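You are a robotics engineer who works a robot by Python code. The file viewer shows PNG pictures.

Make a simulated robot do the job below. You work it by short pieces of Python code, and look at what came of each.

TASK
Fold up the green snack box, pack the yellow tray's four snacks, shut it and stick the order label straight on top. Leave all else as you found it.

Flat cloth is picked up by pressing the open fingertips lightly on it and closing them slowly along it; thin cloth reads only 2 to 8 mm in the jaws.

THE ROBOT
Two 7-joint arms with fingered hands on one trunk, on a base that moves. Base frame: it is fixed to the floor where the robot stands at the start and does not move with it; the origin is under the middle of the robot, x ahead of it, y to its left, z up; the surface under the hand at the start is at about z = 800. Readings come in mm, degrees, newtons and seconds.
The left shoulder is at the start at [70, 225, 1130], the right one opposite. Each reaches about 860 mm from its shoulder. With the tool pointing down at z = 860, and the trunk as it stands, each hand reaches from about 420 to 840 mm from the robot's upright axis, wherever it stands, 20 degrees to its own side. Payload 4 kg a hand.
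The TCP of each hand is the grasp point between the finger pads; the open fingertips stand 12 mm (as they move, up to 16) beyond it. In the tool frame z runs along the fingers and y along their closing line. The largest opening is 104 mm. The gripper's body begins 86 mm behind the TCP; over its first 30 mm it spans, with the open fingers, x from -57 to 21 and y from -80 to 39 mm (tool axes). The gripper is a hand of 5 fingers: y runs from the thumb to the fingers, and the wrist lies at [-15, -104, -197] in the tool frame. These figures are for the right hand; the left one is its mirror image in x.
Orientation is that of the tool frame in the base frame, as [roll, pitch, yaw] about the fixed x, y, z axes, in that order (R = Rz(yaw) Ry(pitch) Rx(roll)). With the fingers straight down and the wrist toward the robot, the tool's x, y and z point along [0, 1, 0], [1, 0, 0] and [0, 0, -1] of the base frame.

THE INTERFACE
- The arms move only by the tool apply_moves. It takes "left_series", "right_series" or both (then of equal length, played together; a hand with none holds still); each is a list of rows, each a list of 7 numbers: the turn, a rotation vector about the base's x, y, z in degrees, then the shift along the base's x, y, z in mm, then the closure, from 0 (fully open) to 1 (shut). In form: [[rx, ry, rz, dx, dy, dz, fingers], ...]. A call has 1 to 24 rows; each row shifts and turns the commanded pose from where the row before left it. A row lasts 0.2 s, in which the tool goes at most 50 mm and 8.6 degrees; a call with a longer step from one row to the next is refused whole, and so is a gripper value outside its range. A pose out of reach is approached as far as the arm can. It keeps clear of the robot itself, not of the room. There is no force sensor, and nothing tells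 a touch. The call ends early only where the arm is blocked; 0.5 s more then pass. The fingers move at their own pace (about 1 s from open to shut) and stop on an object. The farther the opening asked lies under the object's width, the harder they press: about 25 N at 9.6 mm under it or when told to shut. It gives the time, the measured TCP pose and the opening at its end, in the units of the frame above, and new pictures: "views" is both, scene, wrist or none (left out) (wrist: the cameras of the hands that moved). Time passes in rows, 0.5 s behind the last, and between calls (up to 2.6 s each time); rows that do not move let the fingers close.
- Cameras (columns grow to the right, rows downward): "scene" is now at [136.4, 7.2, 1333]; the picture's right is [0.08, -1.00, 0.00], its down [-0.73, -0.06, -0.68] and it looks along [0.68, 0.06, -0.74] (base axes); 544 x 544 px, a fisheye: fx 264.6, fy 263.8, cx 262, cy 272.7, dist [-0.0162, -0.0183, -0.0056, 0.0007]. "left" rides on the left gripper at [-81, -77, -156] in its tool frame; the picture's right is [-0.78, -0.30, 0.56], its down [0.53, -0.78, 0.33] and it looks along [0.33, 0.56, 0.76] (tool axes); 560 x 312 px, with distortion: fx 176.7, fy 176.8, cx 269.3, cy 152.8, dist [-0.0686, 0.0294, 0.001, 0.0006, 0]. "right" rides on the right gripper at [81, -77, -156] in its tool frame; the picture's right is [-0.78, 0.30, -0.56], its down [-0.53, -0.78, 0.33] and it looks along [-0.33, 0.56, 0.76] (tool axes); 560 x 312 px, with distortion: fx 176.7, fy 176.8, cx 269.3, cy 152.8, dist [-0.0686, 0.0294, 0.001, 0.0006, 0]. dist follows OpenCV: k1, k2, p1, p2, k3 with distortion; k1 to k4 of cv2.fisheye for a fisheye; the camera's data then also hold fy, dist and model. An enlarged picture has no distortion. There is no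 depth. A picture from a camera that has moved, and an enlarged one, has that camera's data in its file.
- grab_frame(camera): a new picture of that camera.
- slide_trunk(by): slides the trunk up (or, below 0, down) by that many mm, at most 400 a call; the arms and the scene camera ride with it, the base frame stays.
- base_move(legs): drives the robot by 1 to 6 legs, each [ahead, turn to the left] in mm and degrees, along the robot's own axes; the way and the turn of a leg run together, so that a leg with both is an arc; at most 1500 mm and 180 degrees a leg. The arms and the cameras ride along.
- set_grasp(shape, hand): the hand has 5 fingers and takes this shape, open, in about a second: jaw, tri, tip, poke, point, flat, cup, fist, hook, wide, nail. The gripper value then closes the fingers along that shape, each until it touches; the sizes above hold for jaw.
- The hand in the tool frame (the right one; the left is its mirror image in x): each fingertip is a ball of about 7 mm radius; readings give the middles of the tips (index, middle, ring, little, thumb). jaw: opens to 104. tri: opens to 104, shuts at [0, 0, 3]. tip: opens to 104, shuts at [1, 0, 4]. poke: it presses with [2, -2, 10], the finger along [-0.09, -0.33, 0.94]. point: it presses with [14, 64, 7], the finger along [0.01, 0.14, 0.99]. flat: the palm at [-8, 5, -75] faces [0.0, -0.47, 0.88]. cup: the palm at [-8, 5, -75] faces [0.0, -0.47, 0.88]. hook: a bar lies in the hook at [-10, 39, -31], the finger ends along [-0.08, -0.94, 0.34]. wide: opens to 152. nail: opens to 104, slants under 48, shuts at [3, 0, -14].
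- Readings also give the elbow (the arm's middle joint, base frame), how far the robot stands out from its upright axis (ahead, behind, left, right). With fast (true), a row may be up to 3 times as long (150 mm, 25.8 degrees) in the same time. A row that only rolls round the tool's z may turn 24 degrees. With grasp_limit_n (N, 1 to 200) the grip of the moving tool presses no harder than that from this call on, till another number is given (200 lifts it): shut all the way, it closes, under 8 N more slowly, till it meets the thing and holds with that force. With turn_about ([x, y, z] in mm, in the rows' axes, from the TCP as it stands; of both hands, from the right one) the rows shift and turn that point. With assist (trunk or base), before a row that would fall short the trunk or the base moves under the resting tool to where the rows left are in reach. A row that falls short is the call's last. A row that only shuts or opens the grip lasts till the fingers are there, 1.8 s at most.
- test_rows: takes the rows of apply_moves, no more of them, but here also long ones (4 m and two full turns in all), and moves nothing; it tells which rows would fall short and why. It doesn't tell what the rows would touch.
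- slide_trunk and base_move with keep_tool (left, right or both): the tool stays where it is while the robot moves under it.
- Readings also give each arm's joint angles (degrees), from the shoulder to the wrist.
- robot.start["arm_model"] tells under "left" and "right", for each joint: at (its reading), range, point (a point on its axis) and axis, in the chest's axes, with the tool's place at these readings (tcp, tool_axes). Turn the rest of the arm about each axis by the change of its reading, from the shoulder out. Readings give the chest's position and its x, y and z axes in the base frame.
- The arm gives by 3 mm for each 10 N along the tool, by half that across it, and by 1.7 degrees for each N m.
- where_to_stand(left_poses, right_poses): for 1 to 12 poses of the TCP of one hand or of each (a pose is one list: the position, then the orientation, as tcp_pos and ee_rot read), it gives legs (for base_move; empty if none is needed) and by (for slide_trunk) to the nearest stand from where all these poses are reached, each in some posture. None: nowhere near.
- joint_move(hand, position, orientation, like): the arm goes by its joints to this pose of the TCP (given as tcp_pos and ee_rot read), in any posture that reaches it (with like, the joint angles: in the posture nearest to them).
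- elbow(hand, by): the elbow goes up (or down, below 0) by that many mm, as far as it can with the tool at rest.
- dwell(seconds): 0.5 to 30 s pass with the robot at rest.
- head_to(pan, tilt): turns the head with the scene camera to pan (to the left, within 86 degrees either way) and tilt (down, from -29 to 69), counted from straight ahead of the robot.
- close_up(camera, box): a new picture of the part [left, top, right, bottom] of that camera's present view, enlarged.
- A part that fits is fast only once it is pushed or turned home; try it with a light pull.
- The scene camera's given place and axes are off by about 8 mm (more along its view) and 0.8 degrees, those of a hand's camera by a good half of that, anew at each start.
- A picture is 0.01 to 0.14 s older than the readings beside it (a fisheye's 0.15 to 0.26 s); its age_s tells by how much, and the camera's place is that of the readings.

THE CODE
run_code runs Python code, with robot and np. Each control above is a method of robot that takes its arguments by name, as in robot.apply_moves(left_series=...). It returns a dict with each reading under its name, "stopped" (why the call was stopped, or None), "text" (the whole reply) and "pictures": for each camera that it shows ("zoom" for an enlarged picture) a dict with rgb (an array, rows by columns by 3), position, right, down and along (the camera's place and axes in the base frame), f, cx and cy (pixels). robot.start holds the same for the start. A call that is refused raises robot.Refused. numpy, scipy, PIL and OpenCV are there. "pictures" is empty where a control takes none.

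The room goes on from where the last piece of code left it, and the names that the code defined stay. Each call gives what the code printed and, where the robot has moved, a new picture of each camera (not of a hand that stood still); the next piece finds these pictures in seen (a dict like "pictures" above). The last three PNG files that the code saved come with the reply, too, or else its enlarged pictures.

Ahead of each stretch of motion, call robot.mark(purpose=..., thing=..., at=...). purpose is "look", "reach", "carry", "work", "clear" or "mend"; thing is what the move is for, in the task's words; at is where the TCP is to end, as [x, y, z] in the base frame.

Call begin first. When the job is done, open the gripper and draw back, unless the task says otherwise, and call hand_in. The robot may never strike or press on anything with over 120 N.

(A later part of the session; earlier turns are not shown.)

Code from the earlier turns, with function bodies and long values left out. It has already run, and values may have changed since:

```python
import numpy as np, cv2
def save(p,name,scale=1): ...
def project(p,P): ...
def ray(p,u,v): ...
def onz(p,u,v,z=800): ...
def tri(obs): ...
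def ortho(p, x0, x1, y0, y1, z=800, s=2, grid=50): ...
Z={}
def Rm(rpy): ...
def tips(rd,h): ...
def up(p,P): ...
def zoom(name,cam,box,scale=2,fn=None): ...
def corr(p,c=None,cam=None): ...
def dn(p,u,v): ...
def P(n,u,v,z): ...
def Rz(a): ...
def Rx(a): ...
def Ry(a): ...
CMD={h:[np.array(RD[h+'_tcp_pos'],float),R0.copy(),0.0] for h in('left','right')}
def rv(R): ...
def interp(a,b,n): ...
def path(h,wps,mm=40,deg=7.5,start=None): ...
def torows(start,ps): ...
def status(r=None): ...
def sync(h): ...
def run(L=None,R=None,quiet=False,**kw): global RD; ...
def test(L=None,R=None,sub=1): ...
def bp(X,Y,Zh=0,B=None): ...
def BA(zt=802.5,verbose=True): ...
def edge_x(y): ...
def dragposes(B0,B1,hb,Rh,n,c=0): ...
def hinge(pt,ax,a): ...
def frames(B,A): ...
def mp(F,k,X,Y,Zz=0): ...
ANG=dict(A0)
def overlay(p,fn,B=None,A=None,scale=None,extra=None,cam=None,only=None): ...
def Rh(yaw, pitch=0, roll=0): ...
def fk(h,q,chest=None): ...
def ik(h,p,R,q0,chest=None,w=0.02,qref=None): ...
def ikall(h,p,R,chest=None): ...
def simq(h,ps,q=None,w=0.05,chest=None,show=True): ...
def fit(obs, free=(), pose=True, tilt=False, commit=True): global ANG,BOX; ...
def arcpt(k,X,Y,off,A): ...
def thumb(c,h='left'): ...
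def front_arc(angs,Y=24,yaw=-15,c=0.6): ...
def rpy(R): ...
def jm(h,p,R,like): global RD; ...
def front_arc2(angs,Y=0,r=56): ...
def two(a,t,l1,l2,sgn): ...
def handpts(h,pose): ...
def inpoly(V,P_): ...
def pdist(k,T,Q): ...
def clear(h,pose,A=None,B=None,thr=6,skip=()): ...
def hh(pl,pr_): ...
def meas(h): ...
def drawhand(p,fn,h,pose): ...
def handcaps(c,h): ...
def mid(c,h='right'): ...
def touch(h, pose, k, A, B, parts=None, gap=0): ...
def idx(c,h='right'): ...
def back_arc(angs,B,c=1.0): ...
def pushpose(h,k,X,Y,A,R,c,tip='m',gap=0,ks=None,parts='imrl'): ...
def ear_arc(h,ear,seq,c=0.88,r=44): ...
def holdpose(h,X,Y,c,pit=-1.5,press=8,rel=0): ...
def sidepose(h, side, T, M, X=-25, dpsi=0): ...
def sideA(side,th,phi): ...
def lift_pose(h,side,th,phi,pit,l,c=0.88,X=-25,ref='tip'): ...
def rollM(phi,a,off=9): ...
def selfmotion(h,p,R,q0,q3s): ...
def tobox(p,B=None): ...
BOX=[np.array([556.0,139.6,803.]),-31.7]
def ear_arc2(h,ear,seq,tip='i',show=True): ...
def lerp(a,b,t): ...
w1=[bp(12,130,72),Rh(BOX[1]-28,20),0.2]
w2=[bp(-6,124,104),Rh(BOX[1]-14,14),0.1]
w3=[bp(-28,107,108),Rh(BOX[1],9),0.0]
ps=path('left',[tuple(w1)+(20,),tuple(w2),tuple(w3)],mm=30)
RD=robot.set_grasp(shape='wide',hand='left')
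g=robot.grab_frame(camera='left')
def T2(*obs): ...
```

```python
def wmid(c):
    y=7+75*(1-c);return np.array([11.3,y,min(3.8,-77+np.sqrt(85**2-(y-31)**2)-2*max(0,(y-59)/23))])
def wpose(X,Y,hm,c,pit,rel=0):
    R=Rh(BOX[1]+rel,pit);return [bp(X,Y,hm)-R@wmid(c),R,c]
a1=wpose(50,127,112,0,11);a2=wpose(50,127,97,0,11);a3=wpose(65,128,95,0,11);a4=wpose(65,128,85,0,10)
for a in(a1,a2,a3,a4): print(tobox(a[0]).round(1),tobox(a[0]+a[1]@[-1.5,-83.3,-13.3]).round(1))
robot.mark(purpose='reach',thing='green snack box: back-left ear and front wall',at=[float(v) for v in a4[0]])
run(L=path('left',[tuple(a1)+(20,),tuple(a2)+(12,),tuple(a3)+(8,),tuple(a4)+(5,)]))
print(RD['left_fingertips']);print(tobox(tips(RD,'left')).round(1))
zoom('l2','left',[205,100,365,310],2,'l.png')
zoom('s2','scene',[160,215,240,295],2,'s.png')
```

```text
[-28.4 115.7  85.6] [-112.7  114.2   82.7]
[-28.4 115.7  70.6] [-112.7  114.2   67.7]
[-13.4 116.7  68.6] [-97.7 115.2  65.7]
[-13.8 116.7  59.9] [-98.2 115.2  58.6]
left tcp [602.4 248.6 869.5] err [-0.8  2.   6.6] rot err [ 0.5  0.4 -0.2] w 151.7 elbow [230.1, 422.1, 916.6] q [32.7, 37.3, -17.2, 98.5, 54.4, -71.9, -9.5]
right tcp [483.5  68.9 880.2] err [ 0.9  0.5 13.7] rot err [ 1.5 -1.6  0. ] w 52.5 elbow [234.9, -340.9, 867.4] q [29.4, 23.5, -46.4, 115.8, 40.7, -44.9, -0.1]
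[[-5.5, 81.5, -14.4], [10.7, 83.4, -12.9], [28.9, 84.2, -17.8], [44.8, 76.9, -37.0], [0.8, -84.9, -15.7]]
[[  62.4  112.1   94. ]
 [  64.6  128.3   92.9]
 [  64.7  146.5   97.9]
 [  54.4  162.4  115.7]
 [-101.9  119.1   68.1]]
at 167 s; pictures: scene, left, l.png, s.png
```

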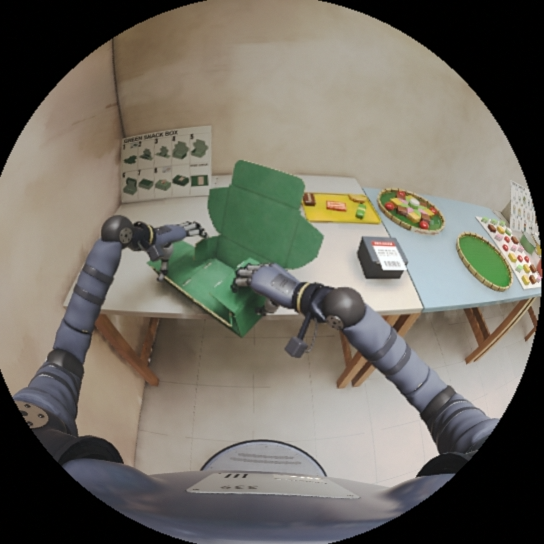

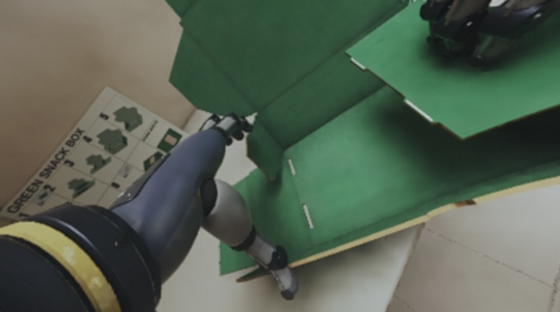

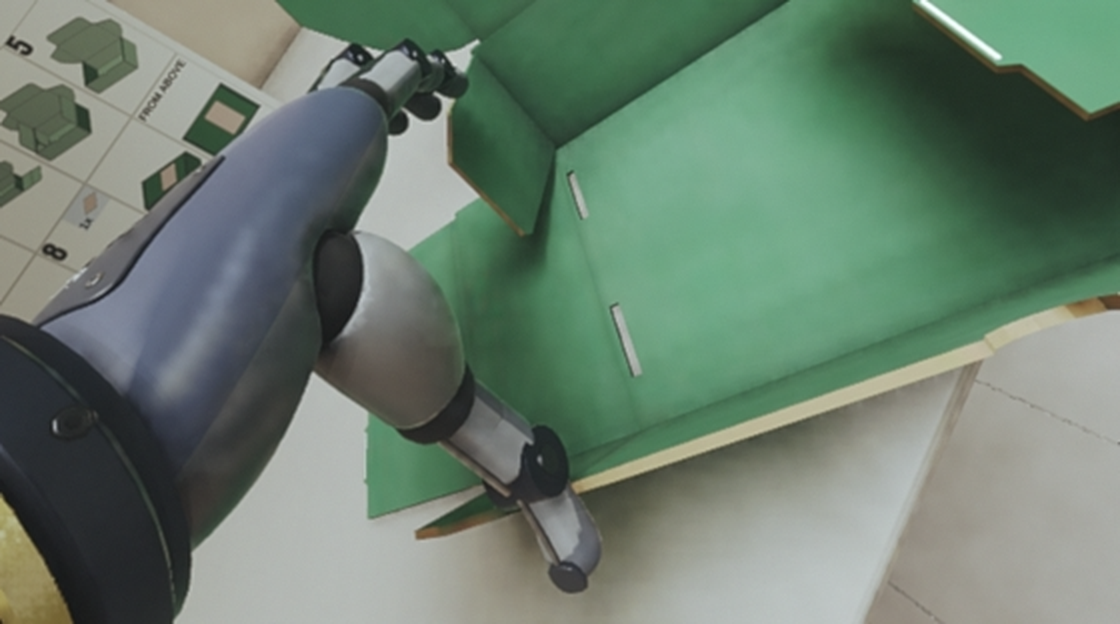

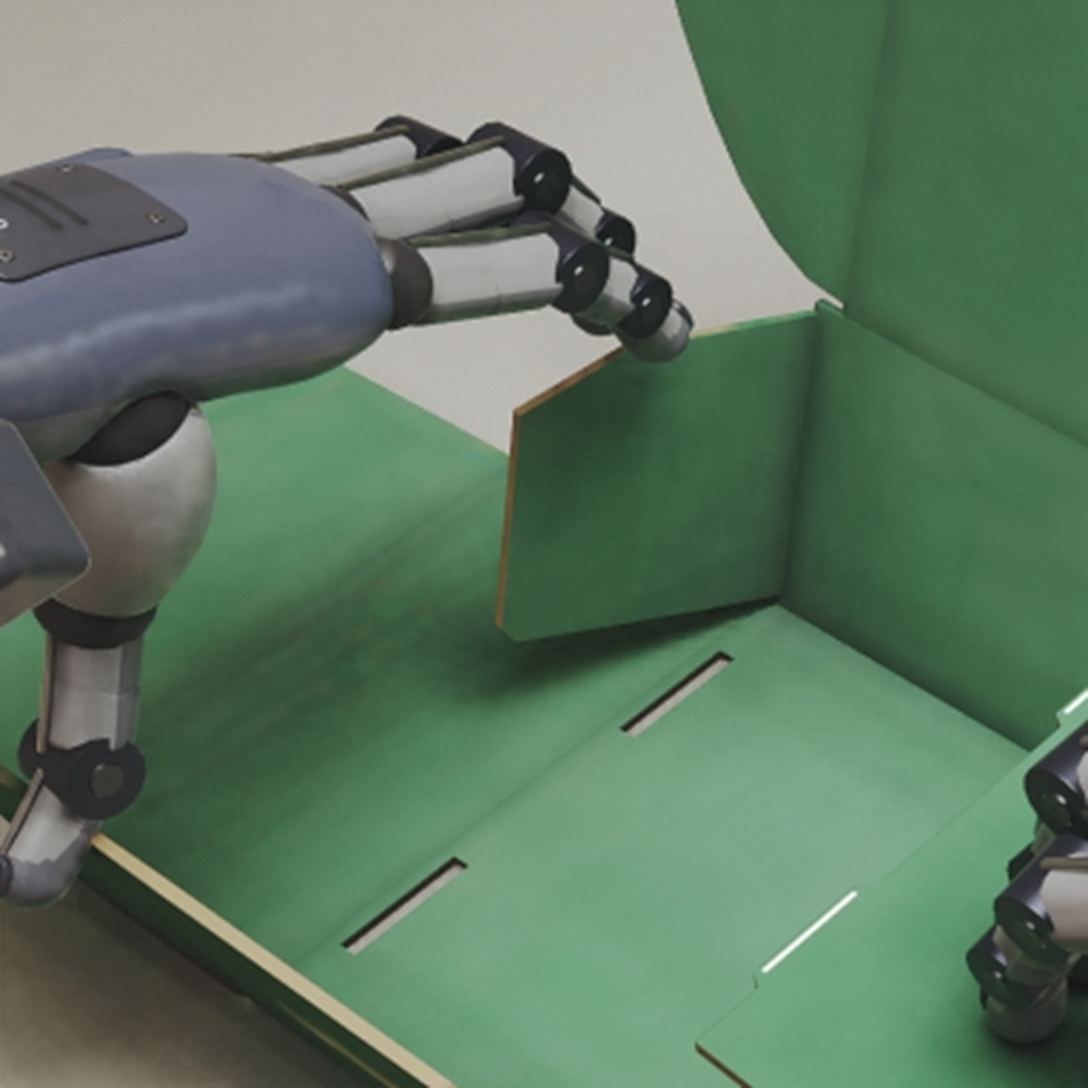

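```python
zoom('s','scene',[150,180,310,340],2)
zoom('l','left',[180,40,560,310],2)
Bp=[BOX[0].copy(),BOX[1]]
fit([('s2',780,600,'base',78,116),('s2',725,655,'base',57,111.5),('s2',348,947,'base',-57,111.5),('s2',822,302,'B',155.5,116),('s2',517,413,'eBL',136,188),('s2',505,632,'eBL',81,186),('s2',698,1047,'IR',-70.5,-279.5),
('l2',556,149,'base',78,116),('l2',572,173,'base',57,111.5),('l2',637,375,'base',-57,111.5),('l2',452,162,'eBL',136,188),('l2',526,235,'eBL',81,186),('l2',450,112,'eBL',149.5,162.5),('l2',990,346,'F',-154.3,10),('l2',1090,118,'IR',-70.5,-279.5),('l2',420,534,'eFL',-136,188),('l2',370,516,'IL',-70.5,279.5)],free=['F','B','eBL','SR',('TR','IR')])
overlay(Z['s'],'s.png',extra=tips(RD,'left'));overlay(Z['l'],'l.png',extra=tips(RD,'left'))
print(tobox(tips(RD,'left')).round(1));print(tobox(tips(RD,'right')).round(1))
F_=frames(BOX,ANG);print(tobox(mp(F_,'eBL',149.5,162.5)).round(1),tobox(mp(F_,'eBL',153,114.5)).round(1))
```

```text
box [557.7 137.9 803. ] [-33.2] {'F': np.float64(74.9), 'B': np.float64(70.3), 'eBL': np.float64(74.9), 'SR': np.float64(97.2), 'TR': np.float64(40.2), 'IR': np.float64(40.2)} res [1.6 1.7 0.4 2.2 0.4 0.3 0.7 1.1 1.9 1.1 1.1 1.1 1.7 1.8 1.  2.2 2.2]
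[[  55.   113.8   94. ]
 [  56.6  130.1   92.9]
 [  56.1  148.3   97.9]
 [  45.2  163.8  115.7]
 [-109.5  115.3   68.1]]
[[ -30.7  -67.4   92.9]
 [ -13.5  -68.4   91.9]
 [   2.9  -68.8   96.8]
 [  16.6  -72.8  107.5]
 [ -23.3 -126.5   55.3]]
[ 58.4 127.   82.9] [103.3 114.5  70.6]
at 167 s; pictures: s.png, l.png
```

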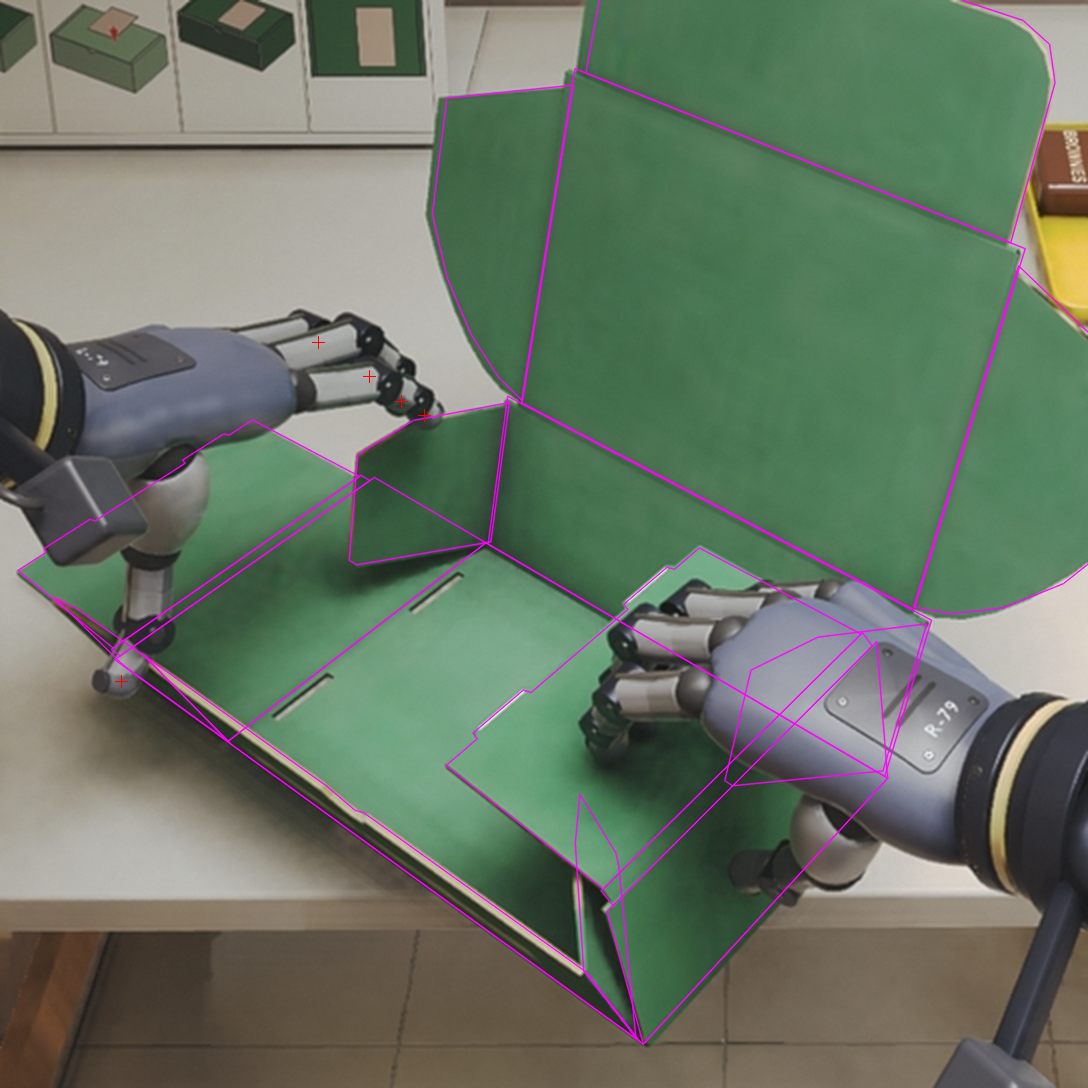

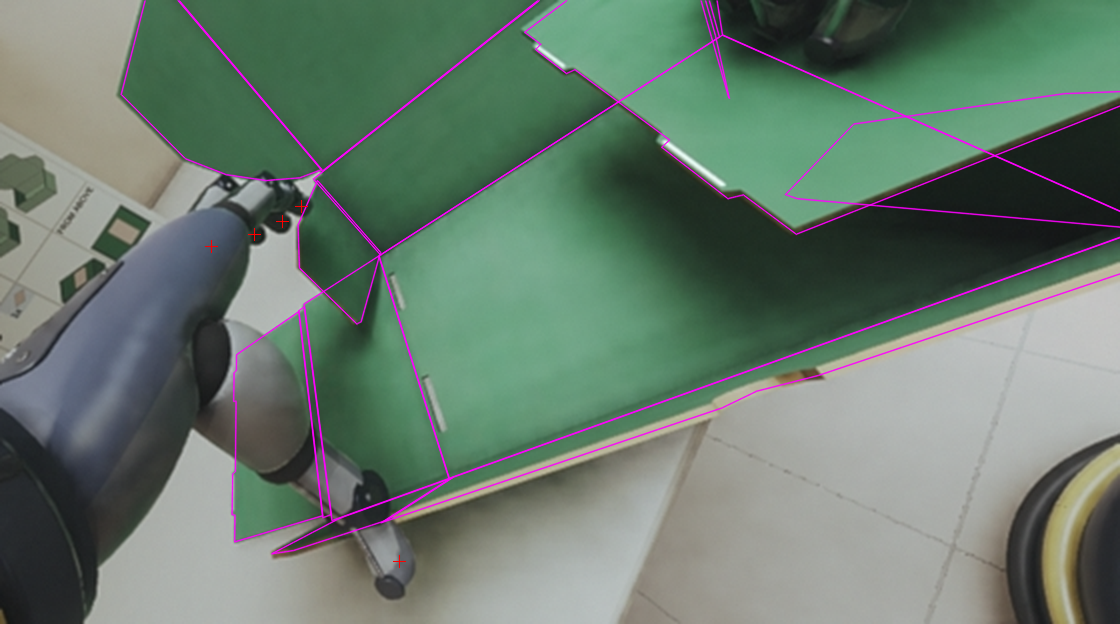

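```python
def rollM2(phi,a,th=90,off=9):
    M=rollM(phi,a,off);d=np.radians(th-90)
    return np.array([M[0]*np.cos(d)+M[1]*np.sin(d),-M[0]*np.sin(d)+M[1]*np.cos(d)])
rel=np.degrees(np.arctan2(CMD['left'][1][1,1],CMD['left'][1][0,1]))-BOX[1];print('rel',rel,tobox(CMD['left'][0]+CMD['left'][1]@wmid(0)))
b1=wpose(57.5,125.5,80,0,6.5,rel=1)
b2=wpose(44,123,76.5,0.15,5.5,rel=0)
b3=wpose(31,120,72.5,0.31,5,rel=-2)
for a in(b1,b2,b3):
    y=7+76*(1-a[2]);print(tobox(a[0]).round(1),tobox(a[0]+a[1]@[-1,-y,wmid(a[2])[2]-1.5]).round(1))
r1=sidepose('right','R',(-10,46),rollM2(84,35,94),X=-25)
r2=sidepose('right','R',(-11,46),rollM2(68,35,89),X=-25)
for r_ in (CMD['right'],r1,r2): print(tobox(r_[0]).round(1),rpy(r_[1]).round(1),round(r_[2],2))
Lp=path('left',[tuple(b1)+(4,)]);n0=len(Lp)
Rp=[CMD['right']]*n0+path('right',[tuple(r1)+(6,),tuple(r2)+(5,)],deg=5)
Lp+=[Lp[-1]]*3+path('left',[tuple(b2)+(2,),tuple(b3)+(2,)],start=Lp[-1])
print(len(Lp),len(Rp))
robot.mark(purpose='mend',thing='green snack box: draw the long walls upright so the ears drop under the fold',at=[float(v) for v in b3[0]])
run(L=Lp,R=Rp)
print(tobox(tips(RD,'left')).round(1));print(tobox(tips(RD,'right')).round(1))
ANG.update(sideA('R',89,68));ANG.update(F=90,B=90,eBL=84,eFR=90,eBR=90)
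zoom('s','scene',[150,180,310,340],2);overlay(Z['s'],'s.png')
zoom('l','left',[180,0,560,270],2,'l.png')
```

```text
rel 1.9330794743956439 [ 57.00133307 129.79326876  85.        ]
[-22.5 112.8  59.8] [-106.4  110.3   62.8]
[-26.1 111.7  66.8] [-97.8 110.7  64.3]
[-28.2 110.8  70.7] [-87.2 111.8  63.7]
[-24.7 -99.2  63.5] [148.7   0.  148.4] 0.49
[ -25.  -102.2   71.6] [138.6   0.  146.8] 0.44
[ -25.  -110.2   77.5] [124.2   0.  146.8] 0.44
12 7
left tcp [597.5 246.7 874.6] err [2.7 0.7 0.9] rot err [-0.1 -0.   0.1] w 144.9 elbow [241.8, 421.4, 926.6] q [36.2, 37.5, -19.2, 97.2, 57.1, -77.1, -11.5]
right tcp [475.6  59.7 881.8] err [-0.8  0.3  1.3] rot err [ 0.1  0.2 -0.2] w 59.1 elbow [182.2, -379.2, 861.1] q [20.0, 30.5, -49.6, 113.9, 44.7, -8.8, -8.8]
[[  47.4  104.1   87.4]
 [  51.8  121.4   90.5]
 [  48.2  137.3   87.3]
 [  41.   153.9  105.9]
 [-101.9  114.8   73.4]]
[[ -31.7  -87.4  106.5]
 [ -14.6  -86.6  107.2]
 [   2.6  -90.1  109.7]
 [  16.5  -98.3  118.1]
 [ -25.6 -129.2   45.5]]
at 170 s; pictures: scene, right, left, s.png, l.png
```

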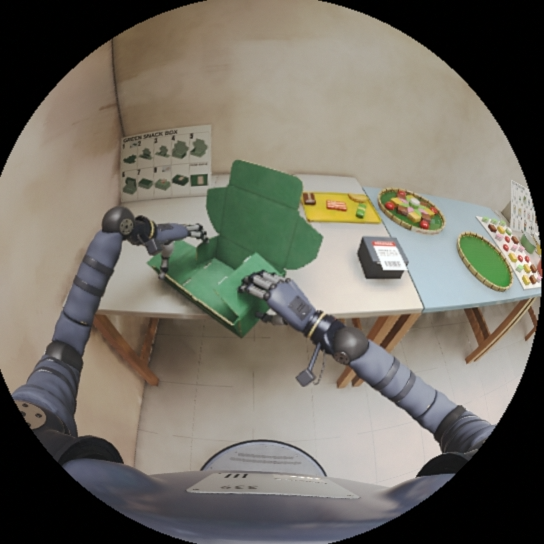

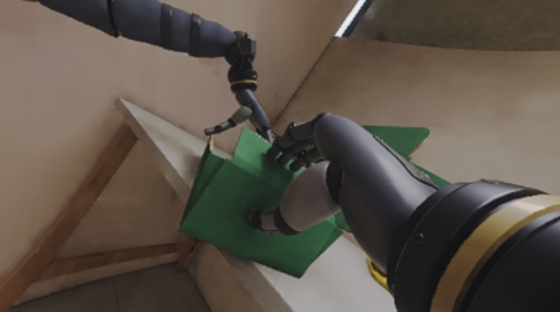

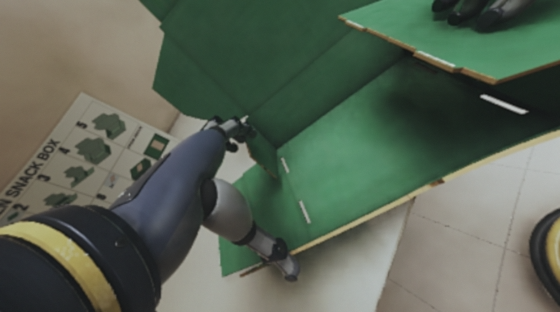

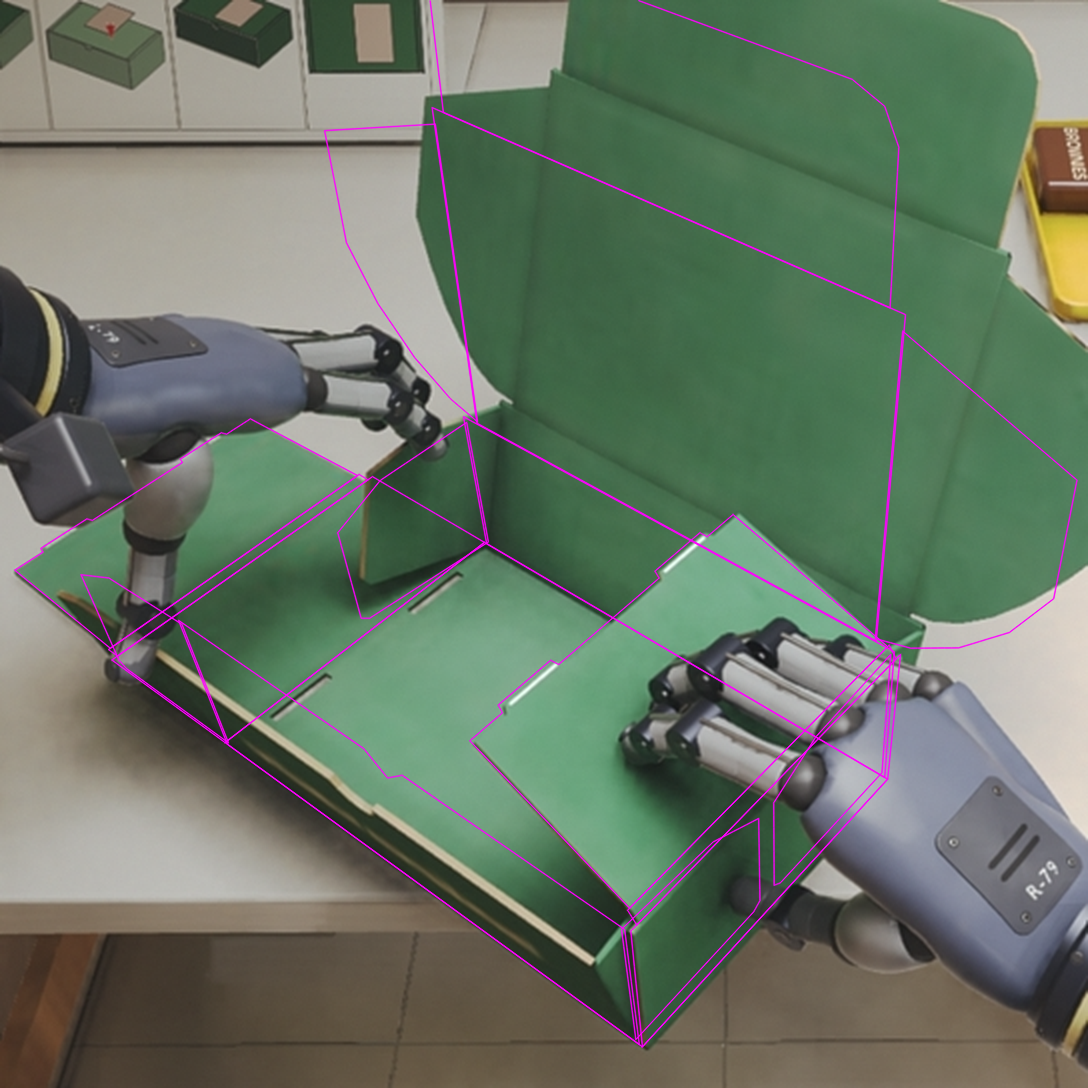

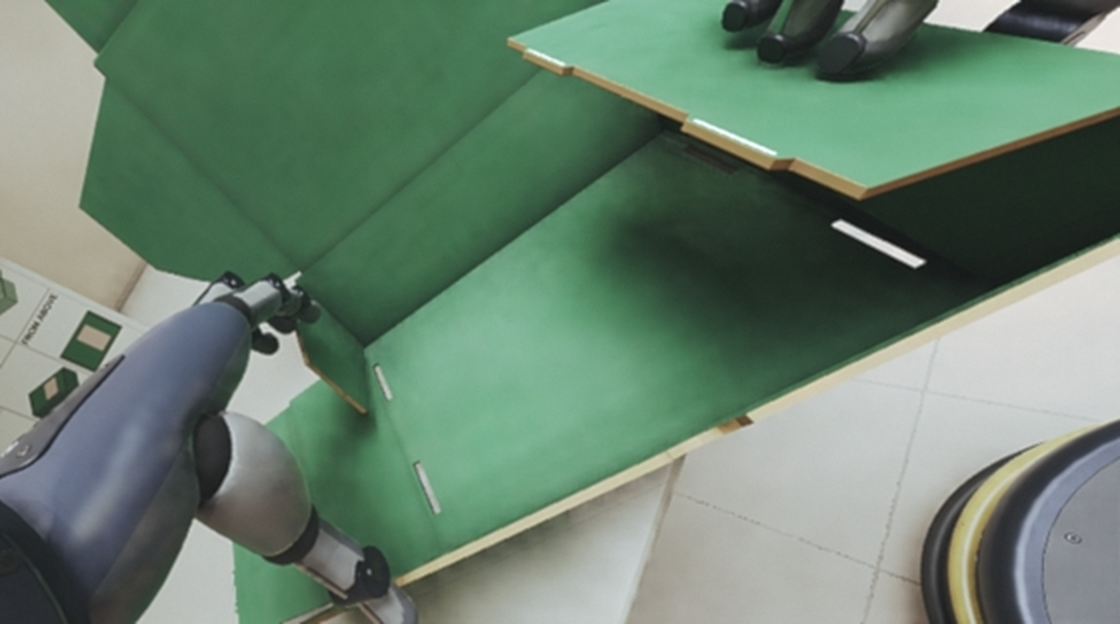

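```python
print(RD['text'])
print(CMD['left'][2])
zoom('l2','left',[205,100,345,300],2,'l.png')
zoom('s2','scene',[160,215,240,295],2,'s.png')
zoom('r2','right',[190,90,300,170],2,'r.png')
```

```text
t: 169.8
left_tcp_pos: [597.5, 246.7, 874.6]
left_ee_rot: [174.9, 0.1, 54.9]
left_grip_width: 144.9
left_shape: wide
left_fingertips: [[-6.3, 75.0, -9.2], [11.1, 79.1, -11.9], [26.9, 74.7, -9.1], [43.2, 68.7, -28.4], [-0.5, -75.2, -8.5]]
left_joint angles: [36.2, 37.5, -19.2, 97.2, 57.1, -77.1, -11.5]
left_elbow: [241.8, 421.4, 926.6]
right_tcp_pos: [475.6, 59.7, 881.8]
right_ee_rot: [124.2, -0.2, 146.6]
right_grip_width: 59.1
right_shape: jaw
right_fingertips: [[6.1, 35.8, 3.5], [-11.0, 36.9, 3.7], [-28.2, 37.1, -0.6], [-42.1, 39.5, -12.0], [-0.4, -38.1, 3.2]]
right_joint angles: [20.0, 30.5, -49.6, 113.9, 44.7, -8.8, -8.8]
right_elbow: [182.2, -379.2, 861.1]
left joints allow a turn about the tool's z of: [160.0, -90.0]
right joints allow a turn about the tool's z of: [40.0, -170.0]
trunk travel left (down, up): [-625.0, 315.0]
robot x, y, heading: [-3.0, -1.6, 0.2]
stands out: [686.0, 270.0, 498.0, 456.0]
chest position: [-0.1, 1.0, 1129.2]
chest axes: [[1.0, 0.0, 0.0003], [0.0, 1.0, 0.0], [-0.0003, 0.0, 1.0]]
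head pan, tilt: [4.7, 47.3]
0.31
at 170 s; pictures: l.png, s.png, r.png
```

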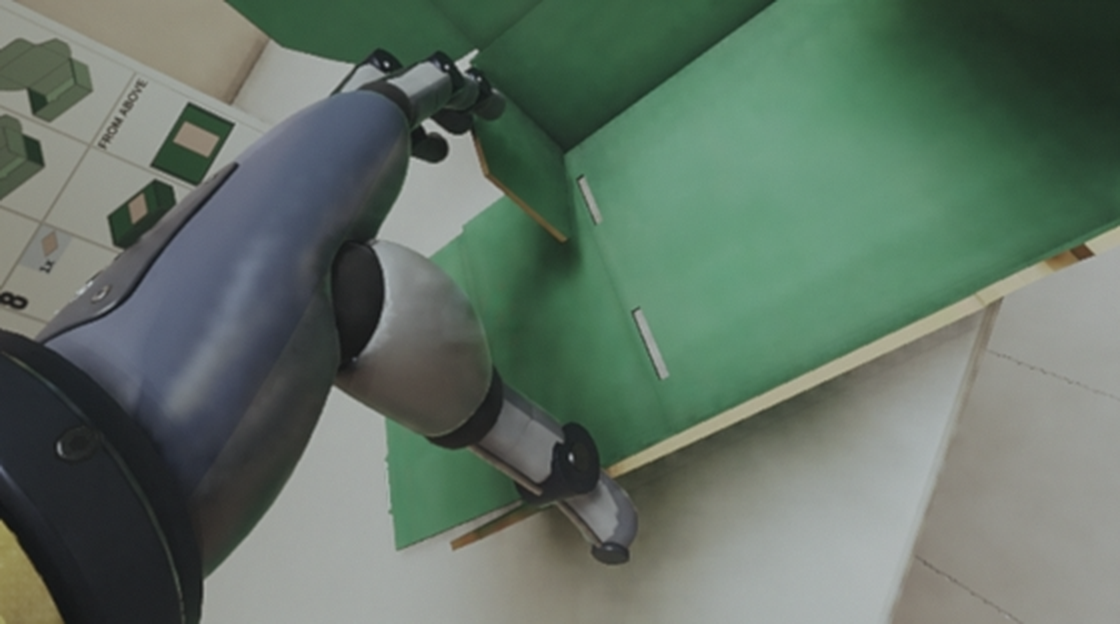

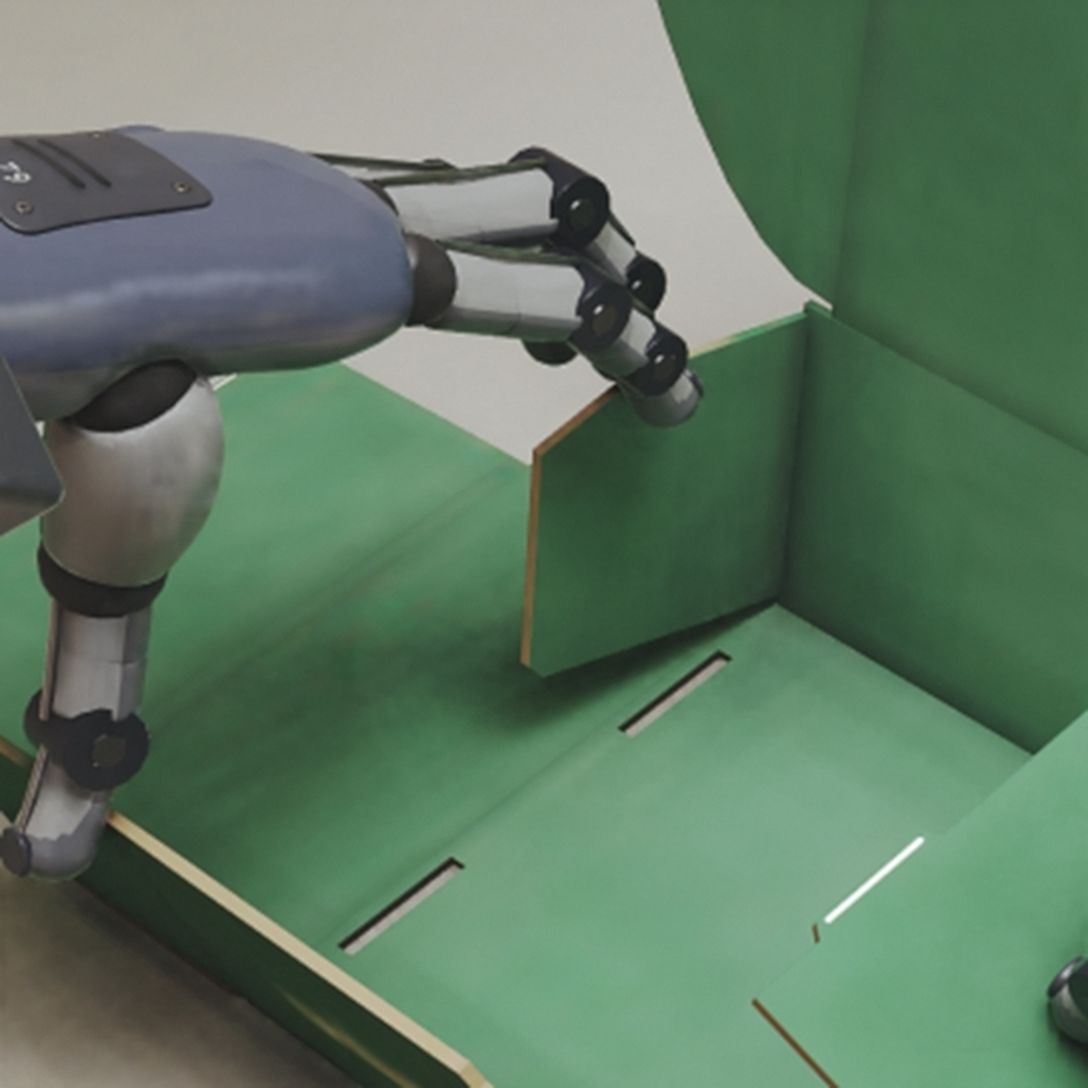

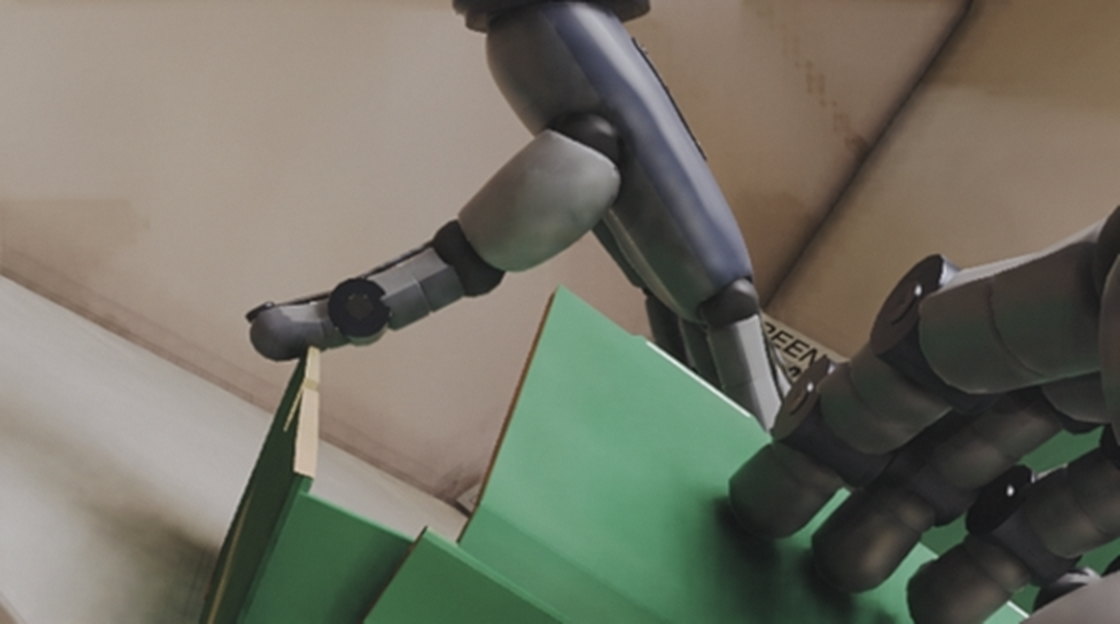

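```python
run(L=path('left',[(None,None,0.37)]))
print(RD['left_fingertips']);print(tobox(tips(RD,'left')).round(1))
```

```text
left tcp [597.4 246.7 874.7] err [2.6 0.7 1. ] rot err [-0.1 -0.2  0.1] w 143.5 elbow [241.8, 421.4, 926.6] q [36.1, 37.5, -19.2, 97.3, 57.1, -77.0, -11.5]
right tcp [475.5  59.7 882. ] err [-0.9  0.3  1.5] rot err [-0.   0.2 -0.1] w 59.3 elbow [182.2, -379.2, 861.1] q [20.0, 30.5, -49.6, 113.9, 44.7, -8.7, -8.8]
[[-5.9, 76.5, -9.9], [11.1, 79.5, -9.3], [27.8, 73.8, -10.0], [43.1, 68.9, -28.8], [0.3, -74.9, -7.5]]
[[  48.7  104.4   88.5]
 [  52.3  121.3   88.2]
 [  47.1  138.2   88.3]
 [  41.   153.7  106.6]
 [-101.6  115.6   72.4]]
at 171 s; pictures: scene
```

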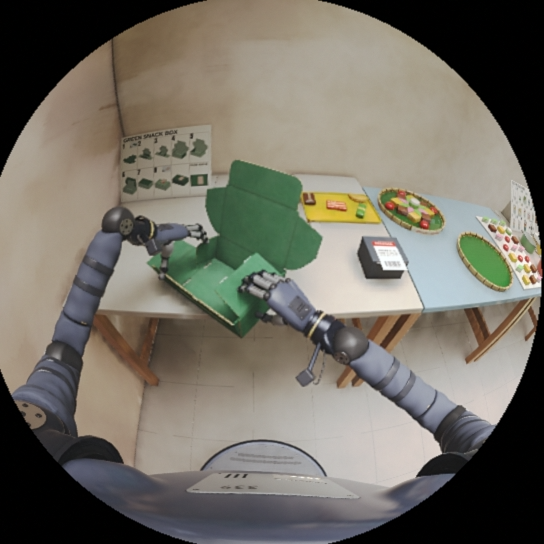

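```python
def wmid(c):
    y=7+75.5*(1-c);return np.array([11.2,y,-9+(75-y)*0.35])
print(tobox(CMD['left'][0]+CMD['left'][1]@wmid(0.1)).round(1))
s0=wpose(48,120.5,85,0.09,5,rel=0)
s1=wpose(39,120,80,0.12,4,rel=1)
s2=wpose(28,119,73.5,0.15,3,rel=3)
for a in(s0,s1,s2):
    y=7+76*(1-a[2]);print(tobox(a[0]).round(1),tobox(a[0]+a[1]@[0,-y,wmid(a[2])[2]+1]).round(1))
run(L=path('left',[tuple(s0)+(4,),tuple(s1)+(4,),tuple(s2)+(4,)]))
print(RD['left_fingertips']);print(tobox(tips(RD,'left')).round(1))
zoom('s','scene',[150,180,310,340],2);overlay(Z['s'],'s.png')
zoom('l','left',[180,0,560,270],2,'l.png')
zoom('r2','right',[190,90,300,170],2,'r.png')
```

```text
[ 46.1 119.4  86.2]
[-26.6 109.3  69.2] [-103.2  109.3   70.8]
[-33.5 107.5  66.4] [-107.7  106.2   68.7]
[-42.  104.1  62.1] [-113.7  100.4   65. ]
left tcp [580.6 248.8 869.4] err [1.  0.8 4.3] rot err [-0.5 -1.1  0.1] w 130.4 elbow [226.6, 428.4, 918.5] q [33.0, 38.7, -18.6, 102.2, 53.0, -77.6, -4.3]
right tcp [475.6  59.3 881.6] err [-0.8 -0.1  1.1] rot err [-0.   0.2 -0.2] w 58.4 elbow [183.3, -378.4, 858.3] q [20.2, 30.6, -49.7, 113.7, 44.8, -8.6, -8.8]
[[-6.5, 65.6, -2.7], [10.9, 72.2, -6.1], [26.8, 71.9, -8.4], [42.7, 68.1, -26.8], [-0.1, -60.2, -2.2]]
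[[  23.9  102.4   73.9]
 [  29.3  120.1   77.8]
 [  28.   135.9   80.1]
 [  22.   151.5   98.2]
 [-101.7  102.    64.2]]
at 172 s; pictures: scene, left, s.png, l.png, r.png
```

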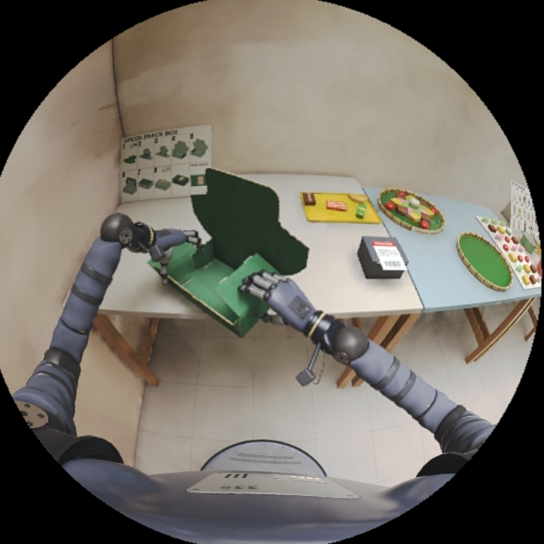

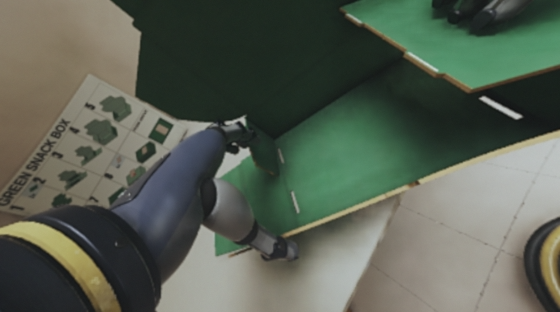

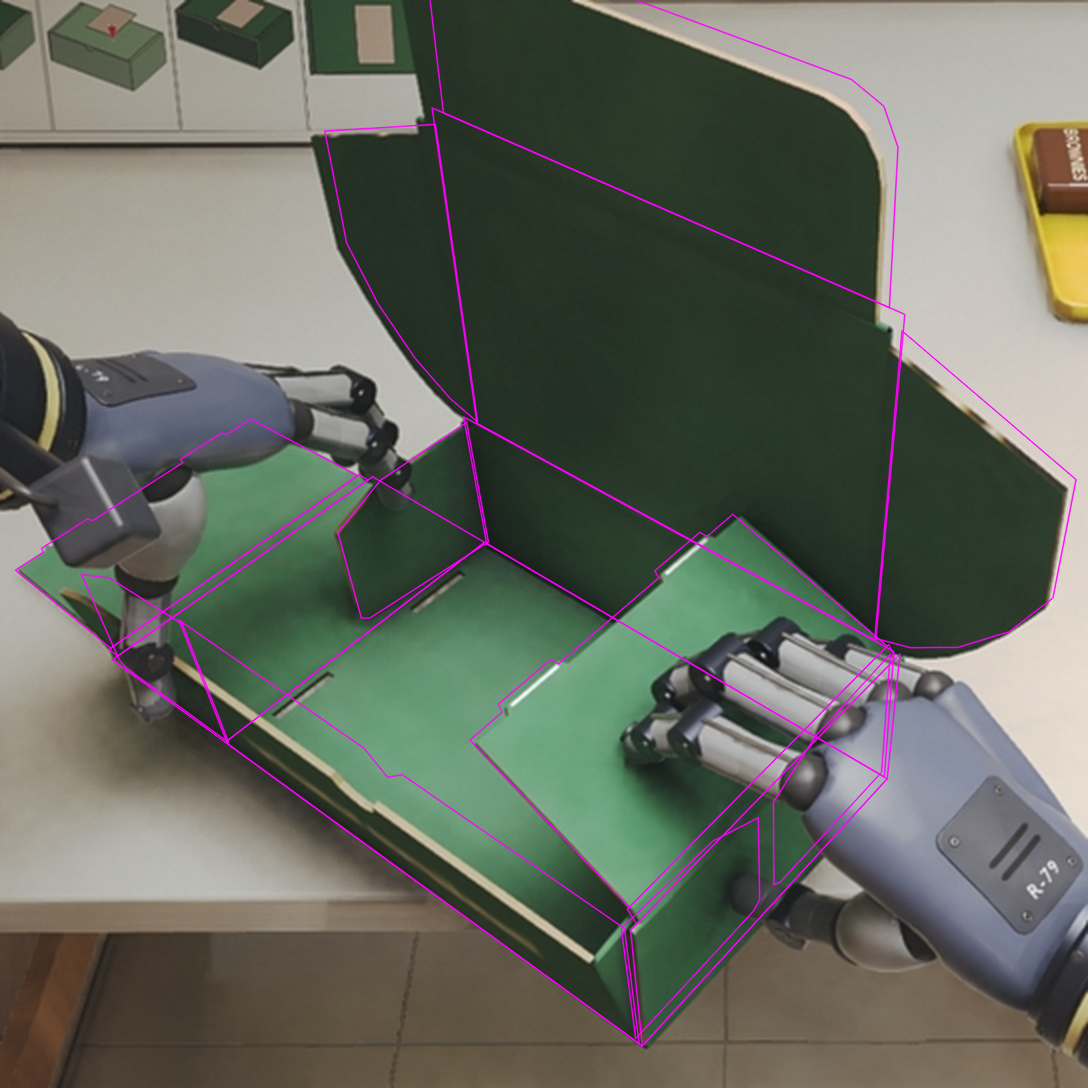

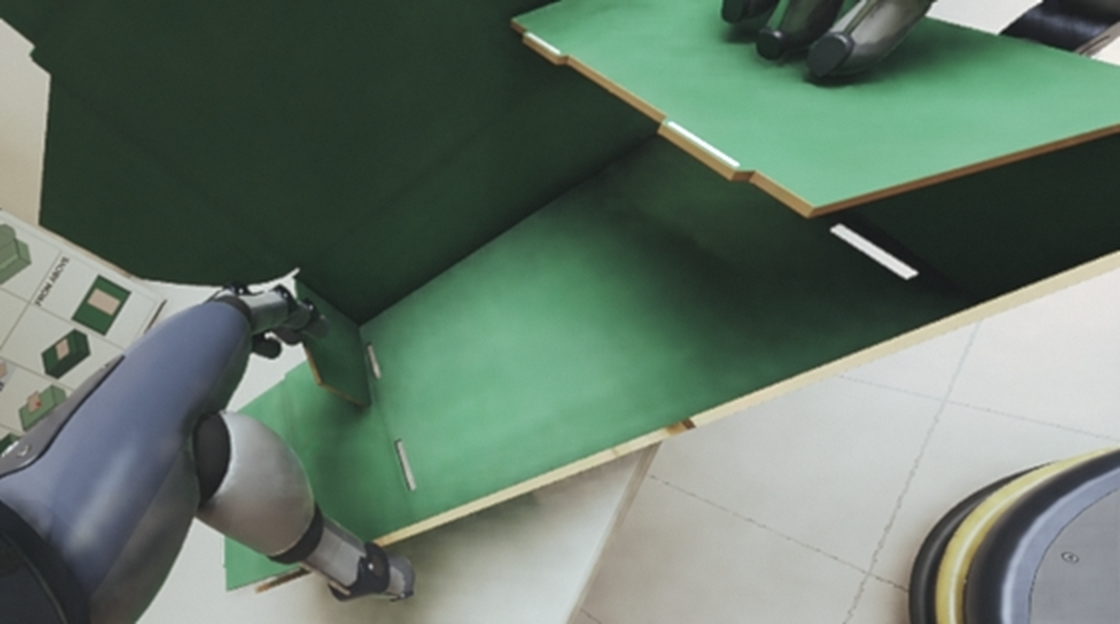

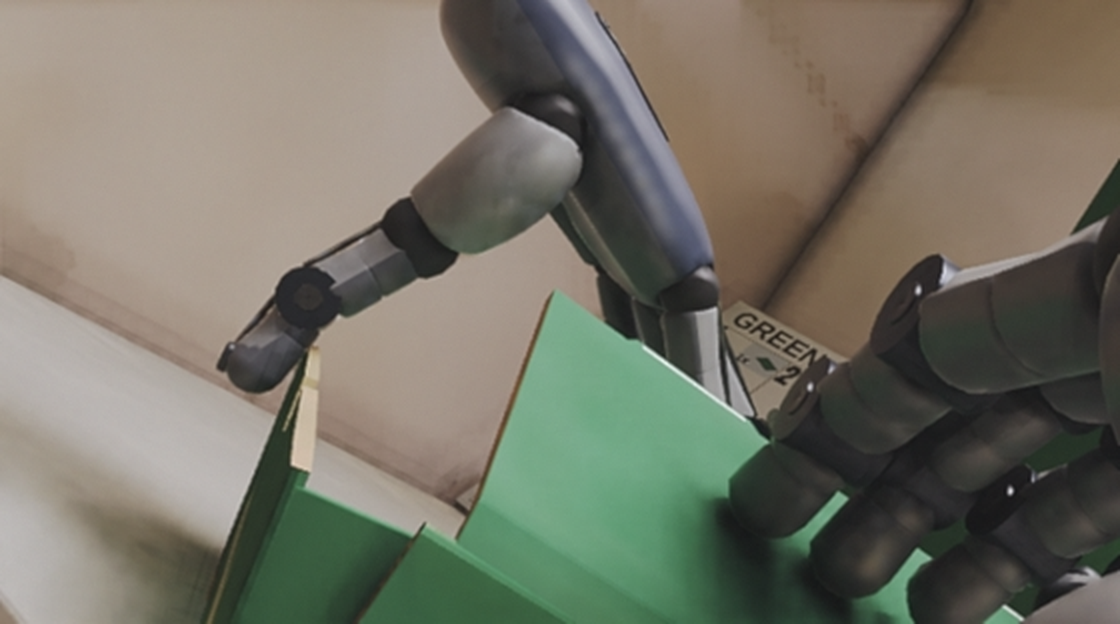

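```python
s3=wpose(28.5,119,73,0.26,3,rel=12)
y=7+76*(1-s3[2]);print(tobox(s3[0]).round(1),tobox(s3[0]+s3[1]@[0,-y,wmid(s3[2])[2]+1]).round(1))
run(L=path('left',[tuple(s3)+(3,)]))
print(RD['left_fingertips']);print(tobox(tips(RD,'left')).round(1))
zoom('s','scene',[150,180,310,340],2);overlay(Z['s'],'s.png')
zoom('l','left',[180,0,560,270],2,'l.png')
zoom('r2','right',[170,90,370,280],2,'r.png')
```

```text
[-30.3  95.   65. ] [-92.3  81.9  65.4]
left tcp [584.6 234.4 867.7] err [ 0.3  0.4 -0.3] rot err [ 0.1 -0.1 -0.2] w 113.5 elbow [237.2, 411.5, 918.1] q [34.0, 35.9, -20.9, 104.3, 43.9, -80.5, 7.1]
right tcp [476.1  59.4 881.6] err [-0.3 -0.   1.1] rot err [ 0.1  0.2 -0.2] w 58.2 elbow [183.3, -378.4, 858.3] q [20.2, 30.6, -49.7, 113.8, 44.8, -8.6, -8.8]
[[-6.1, 63.4, 0.2], [11.1, 64.6, 2.1], [27.3, 63.9, -1.4], [43.1, 61.1, -21.6], [-0.7, -63.3, -1.0]]
[[ 32.9 102.5  67.9]
 [ 30.7 119.6  66.1]
 [ 26.5 135.2  69.6]
 [ 19.4 149.9  89.6]
 [-92.1  81.8  62.3]]
at 175 s; pictures: scene, left, s.png, l.png, r.png
```

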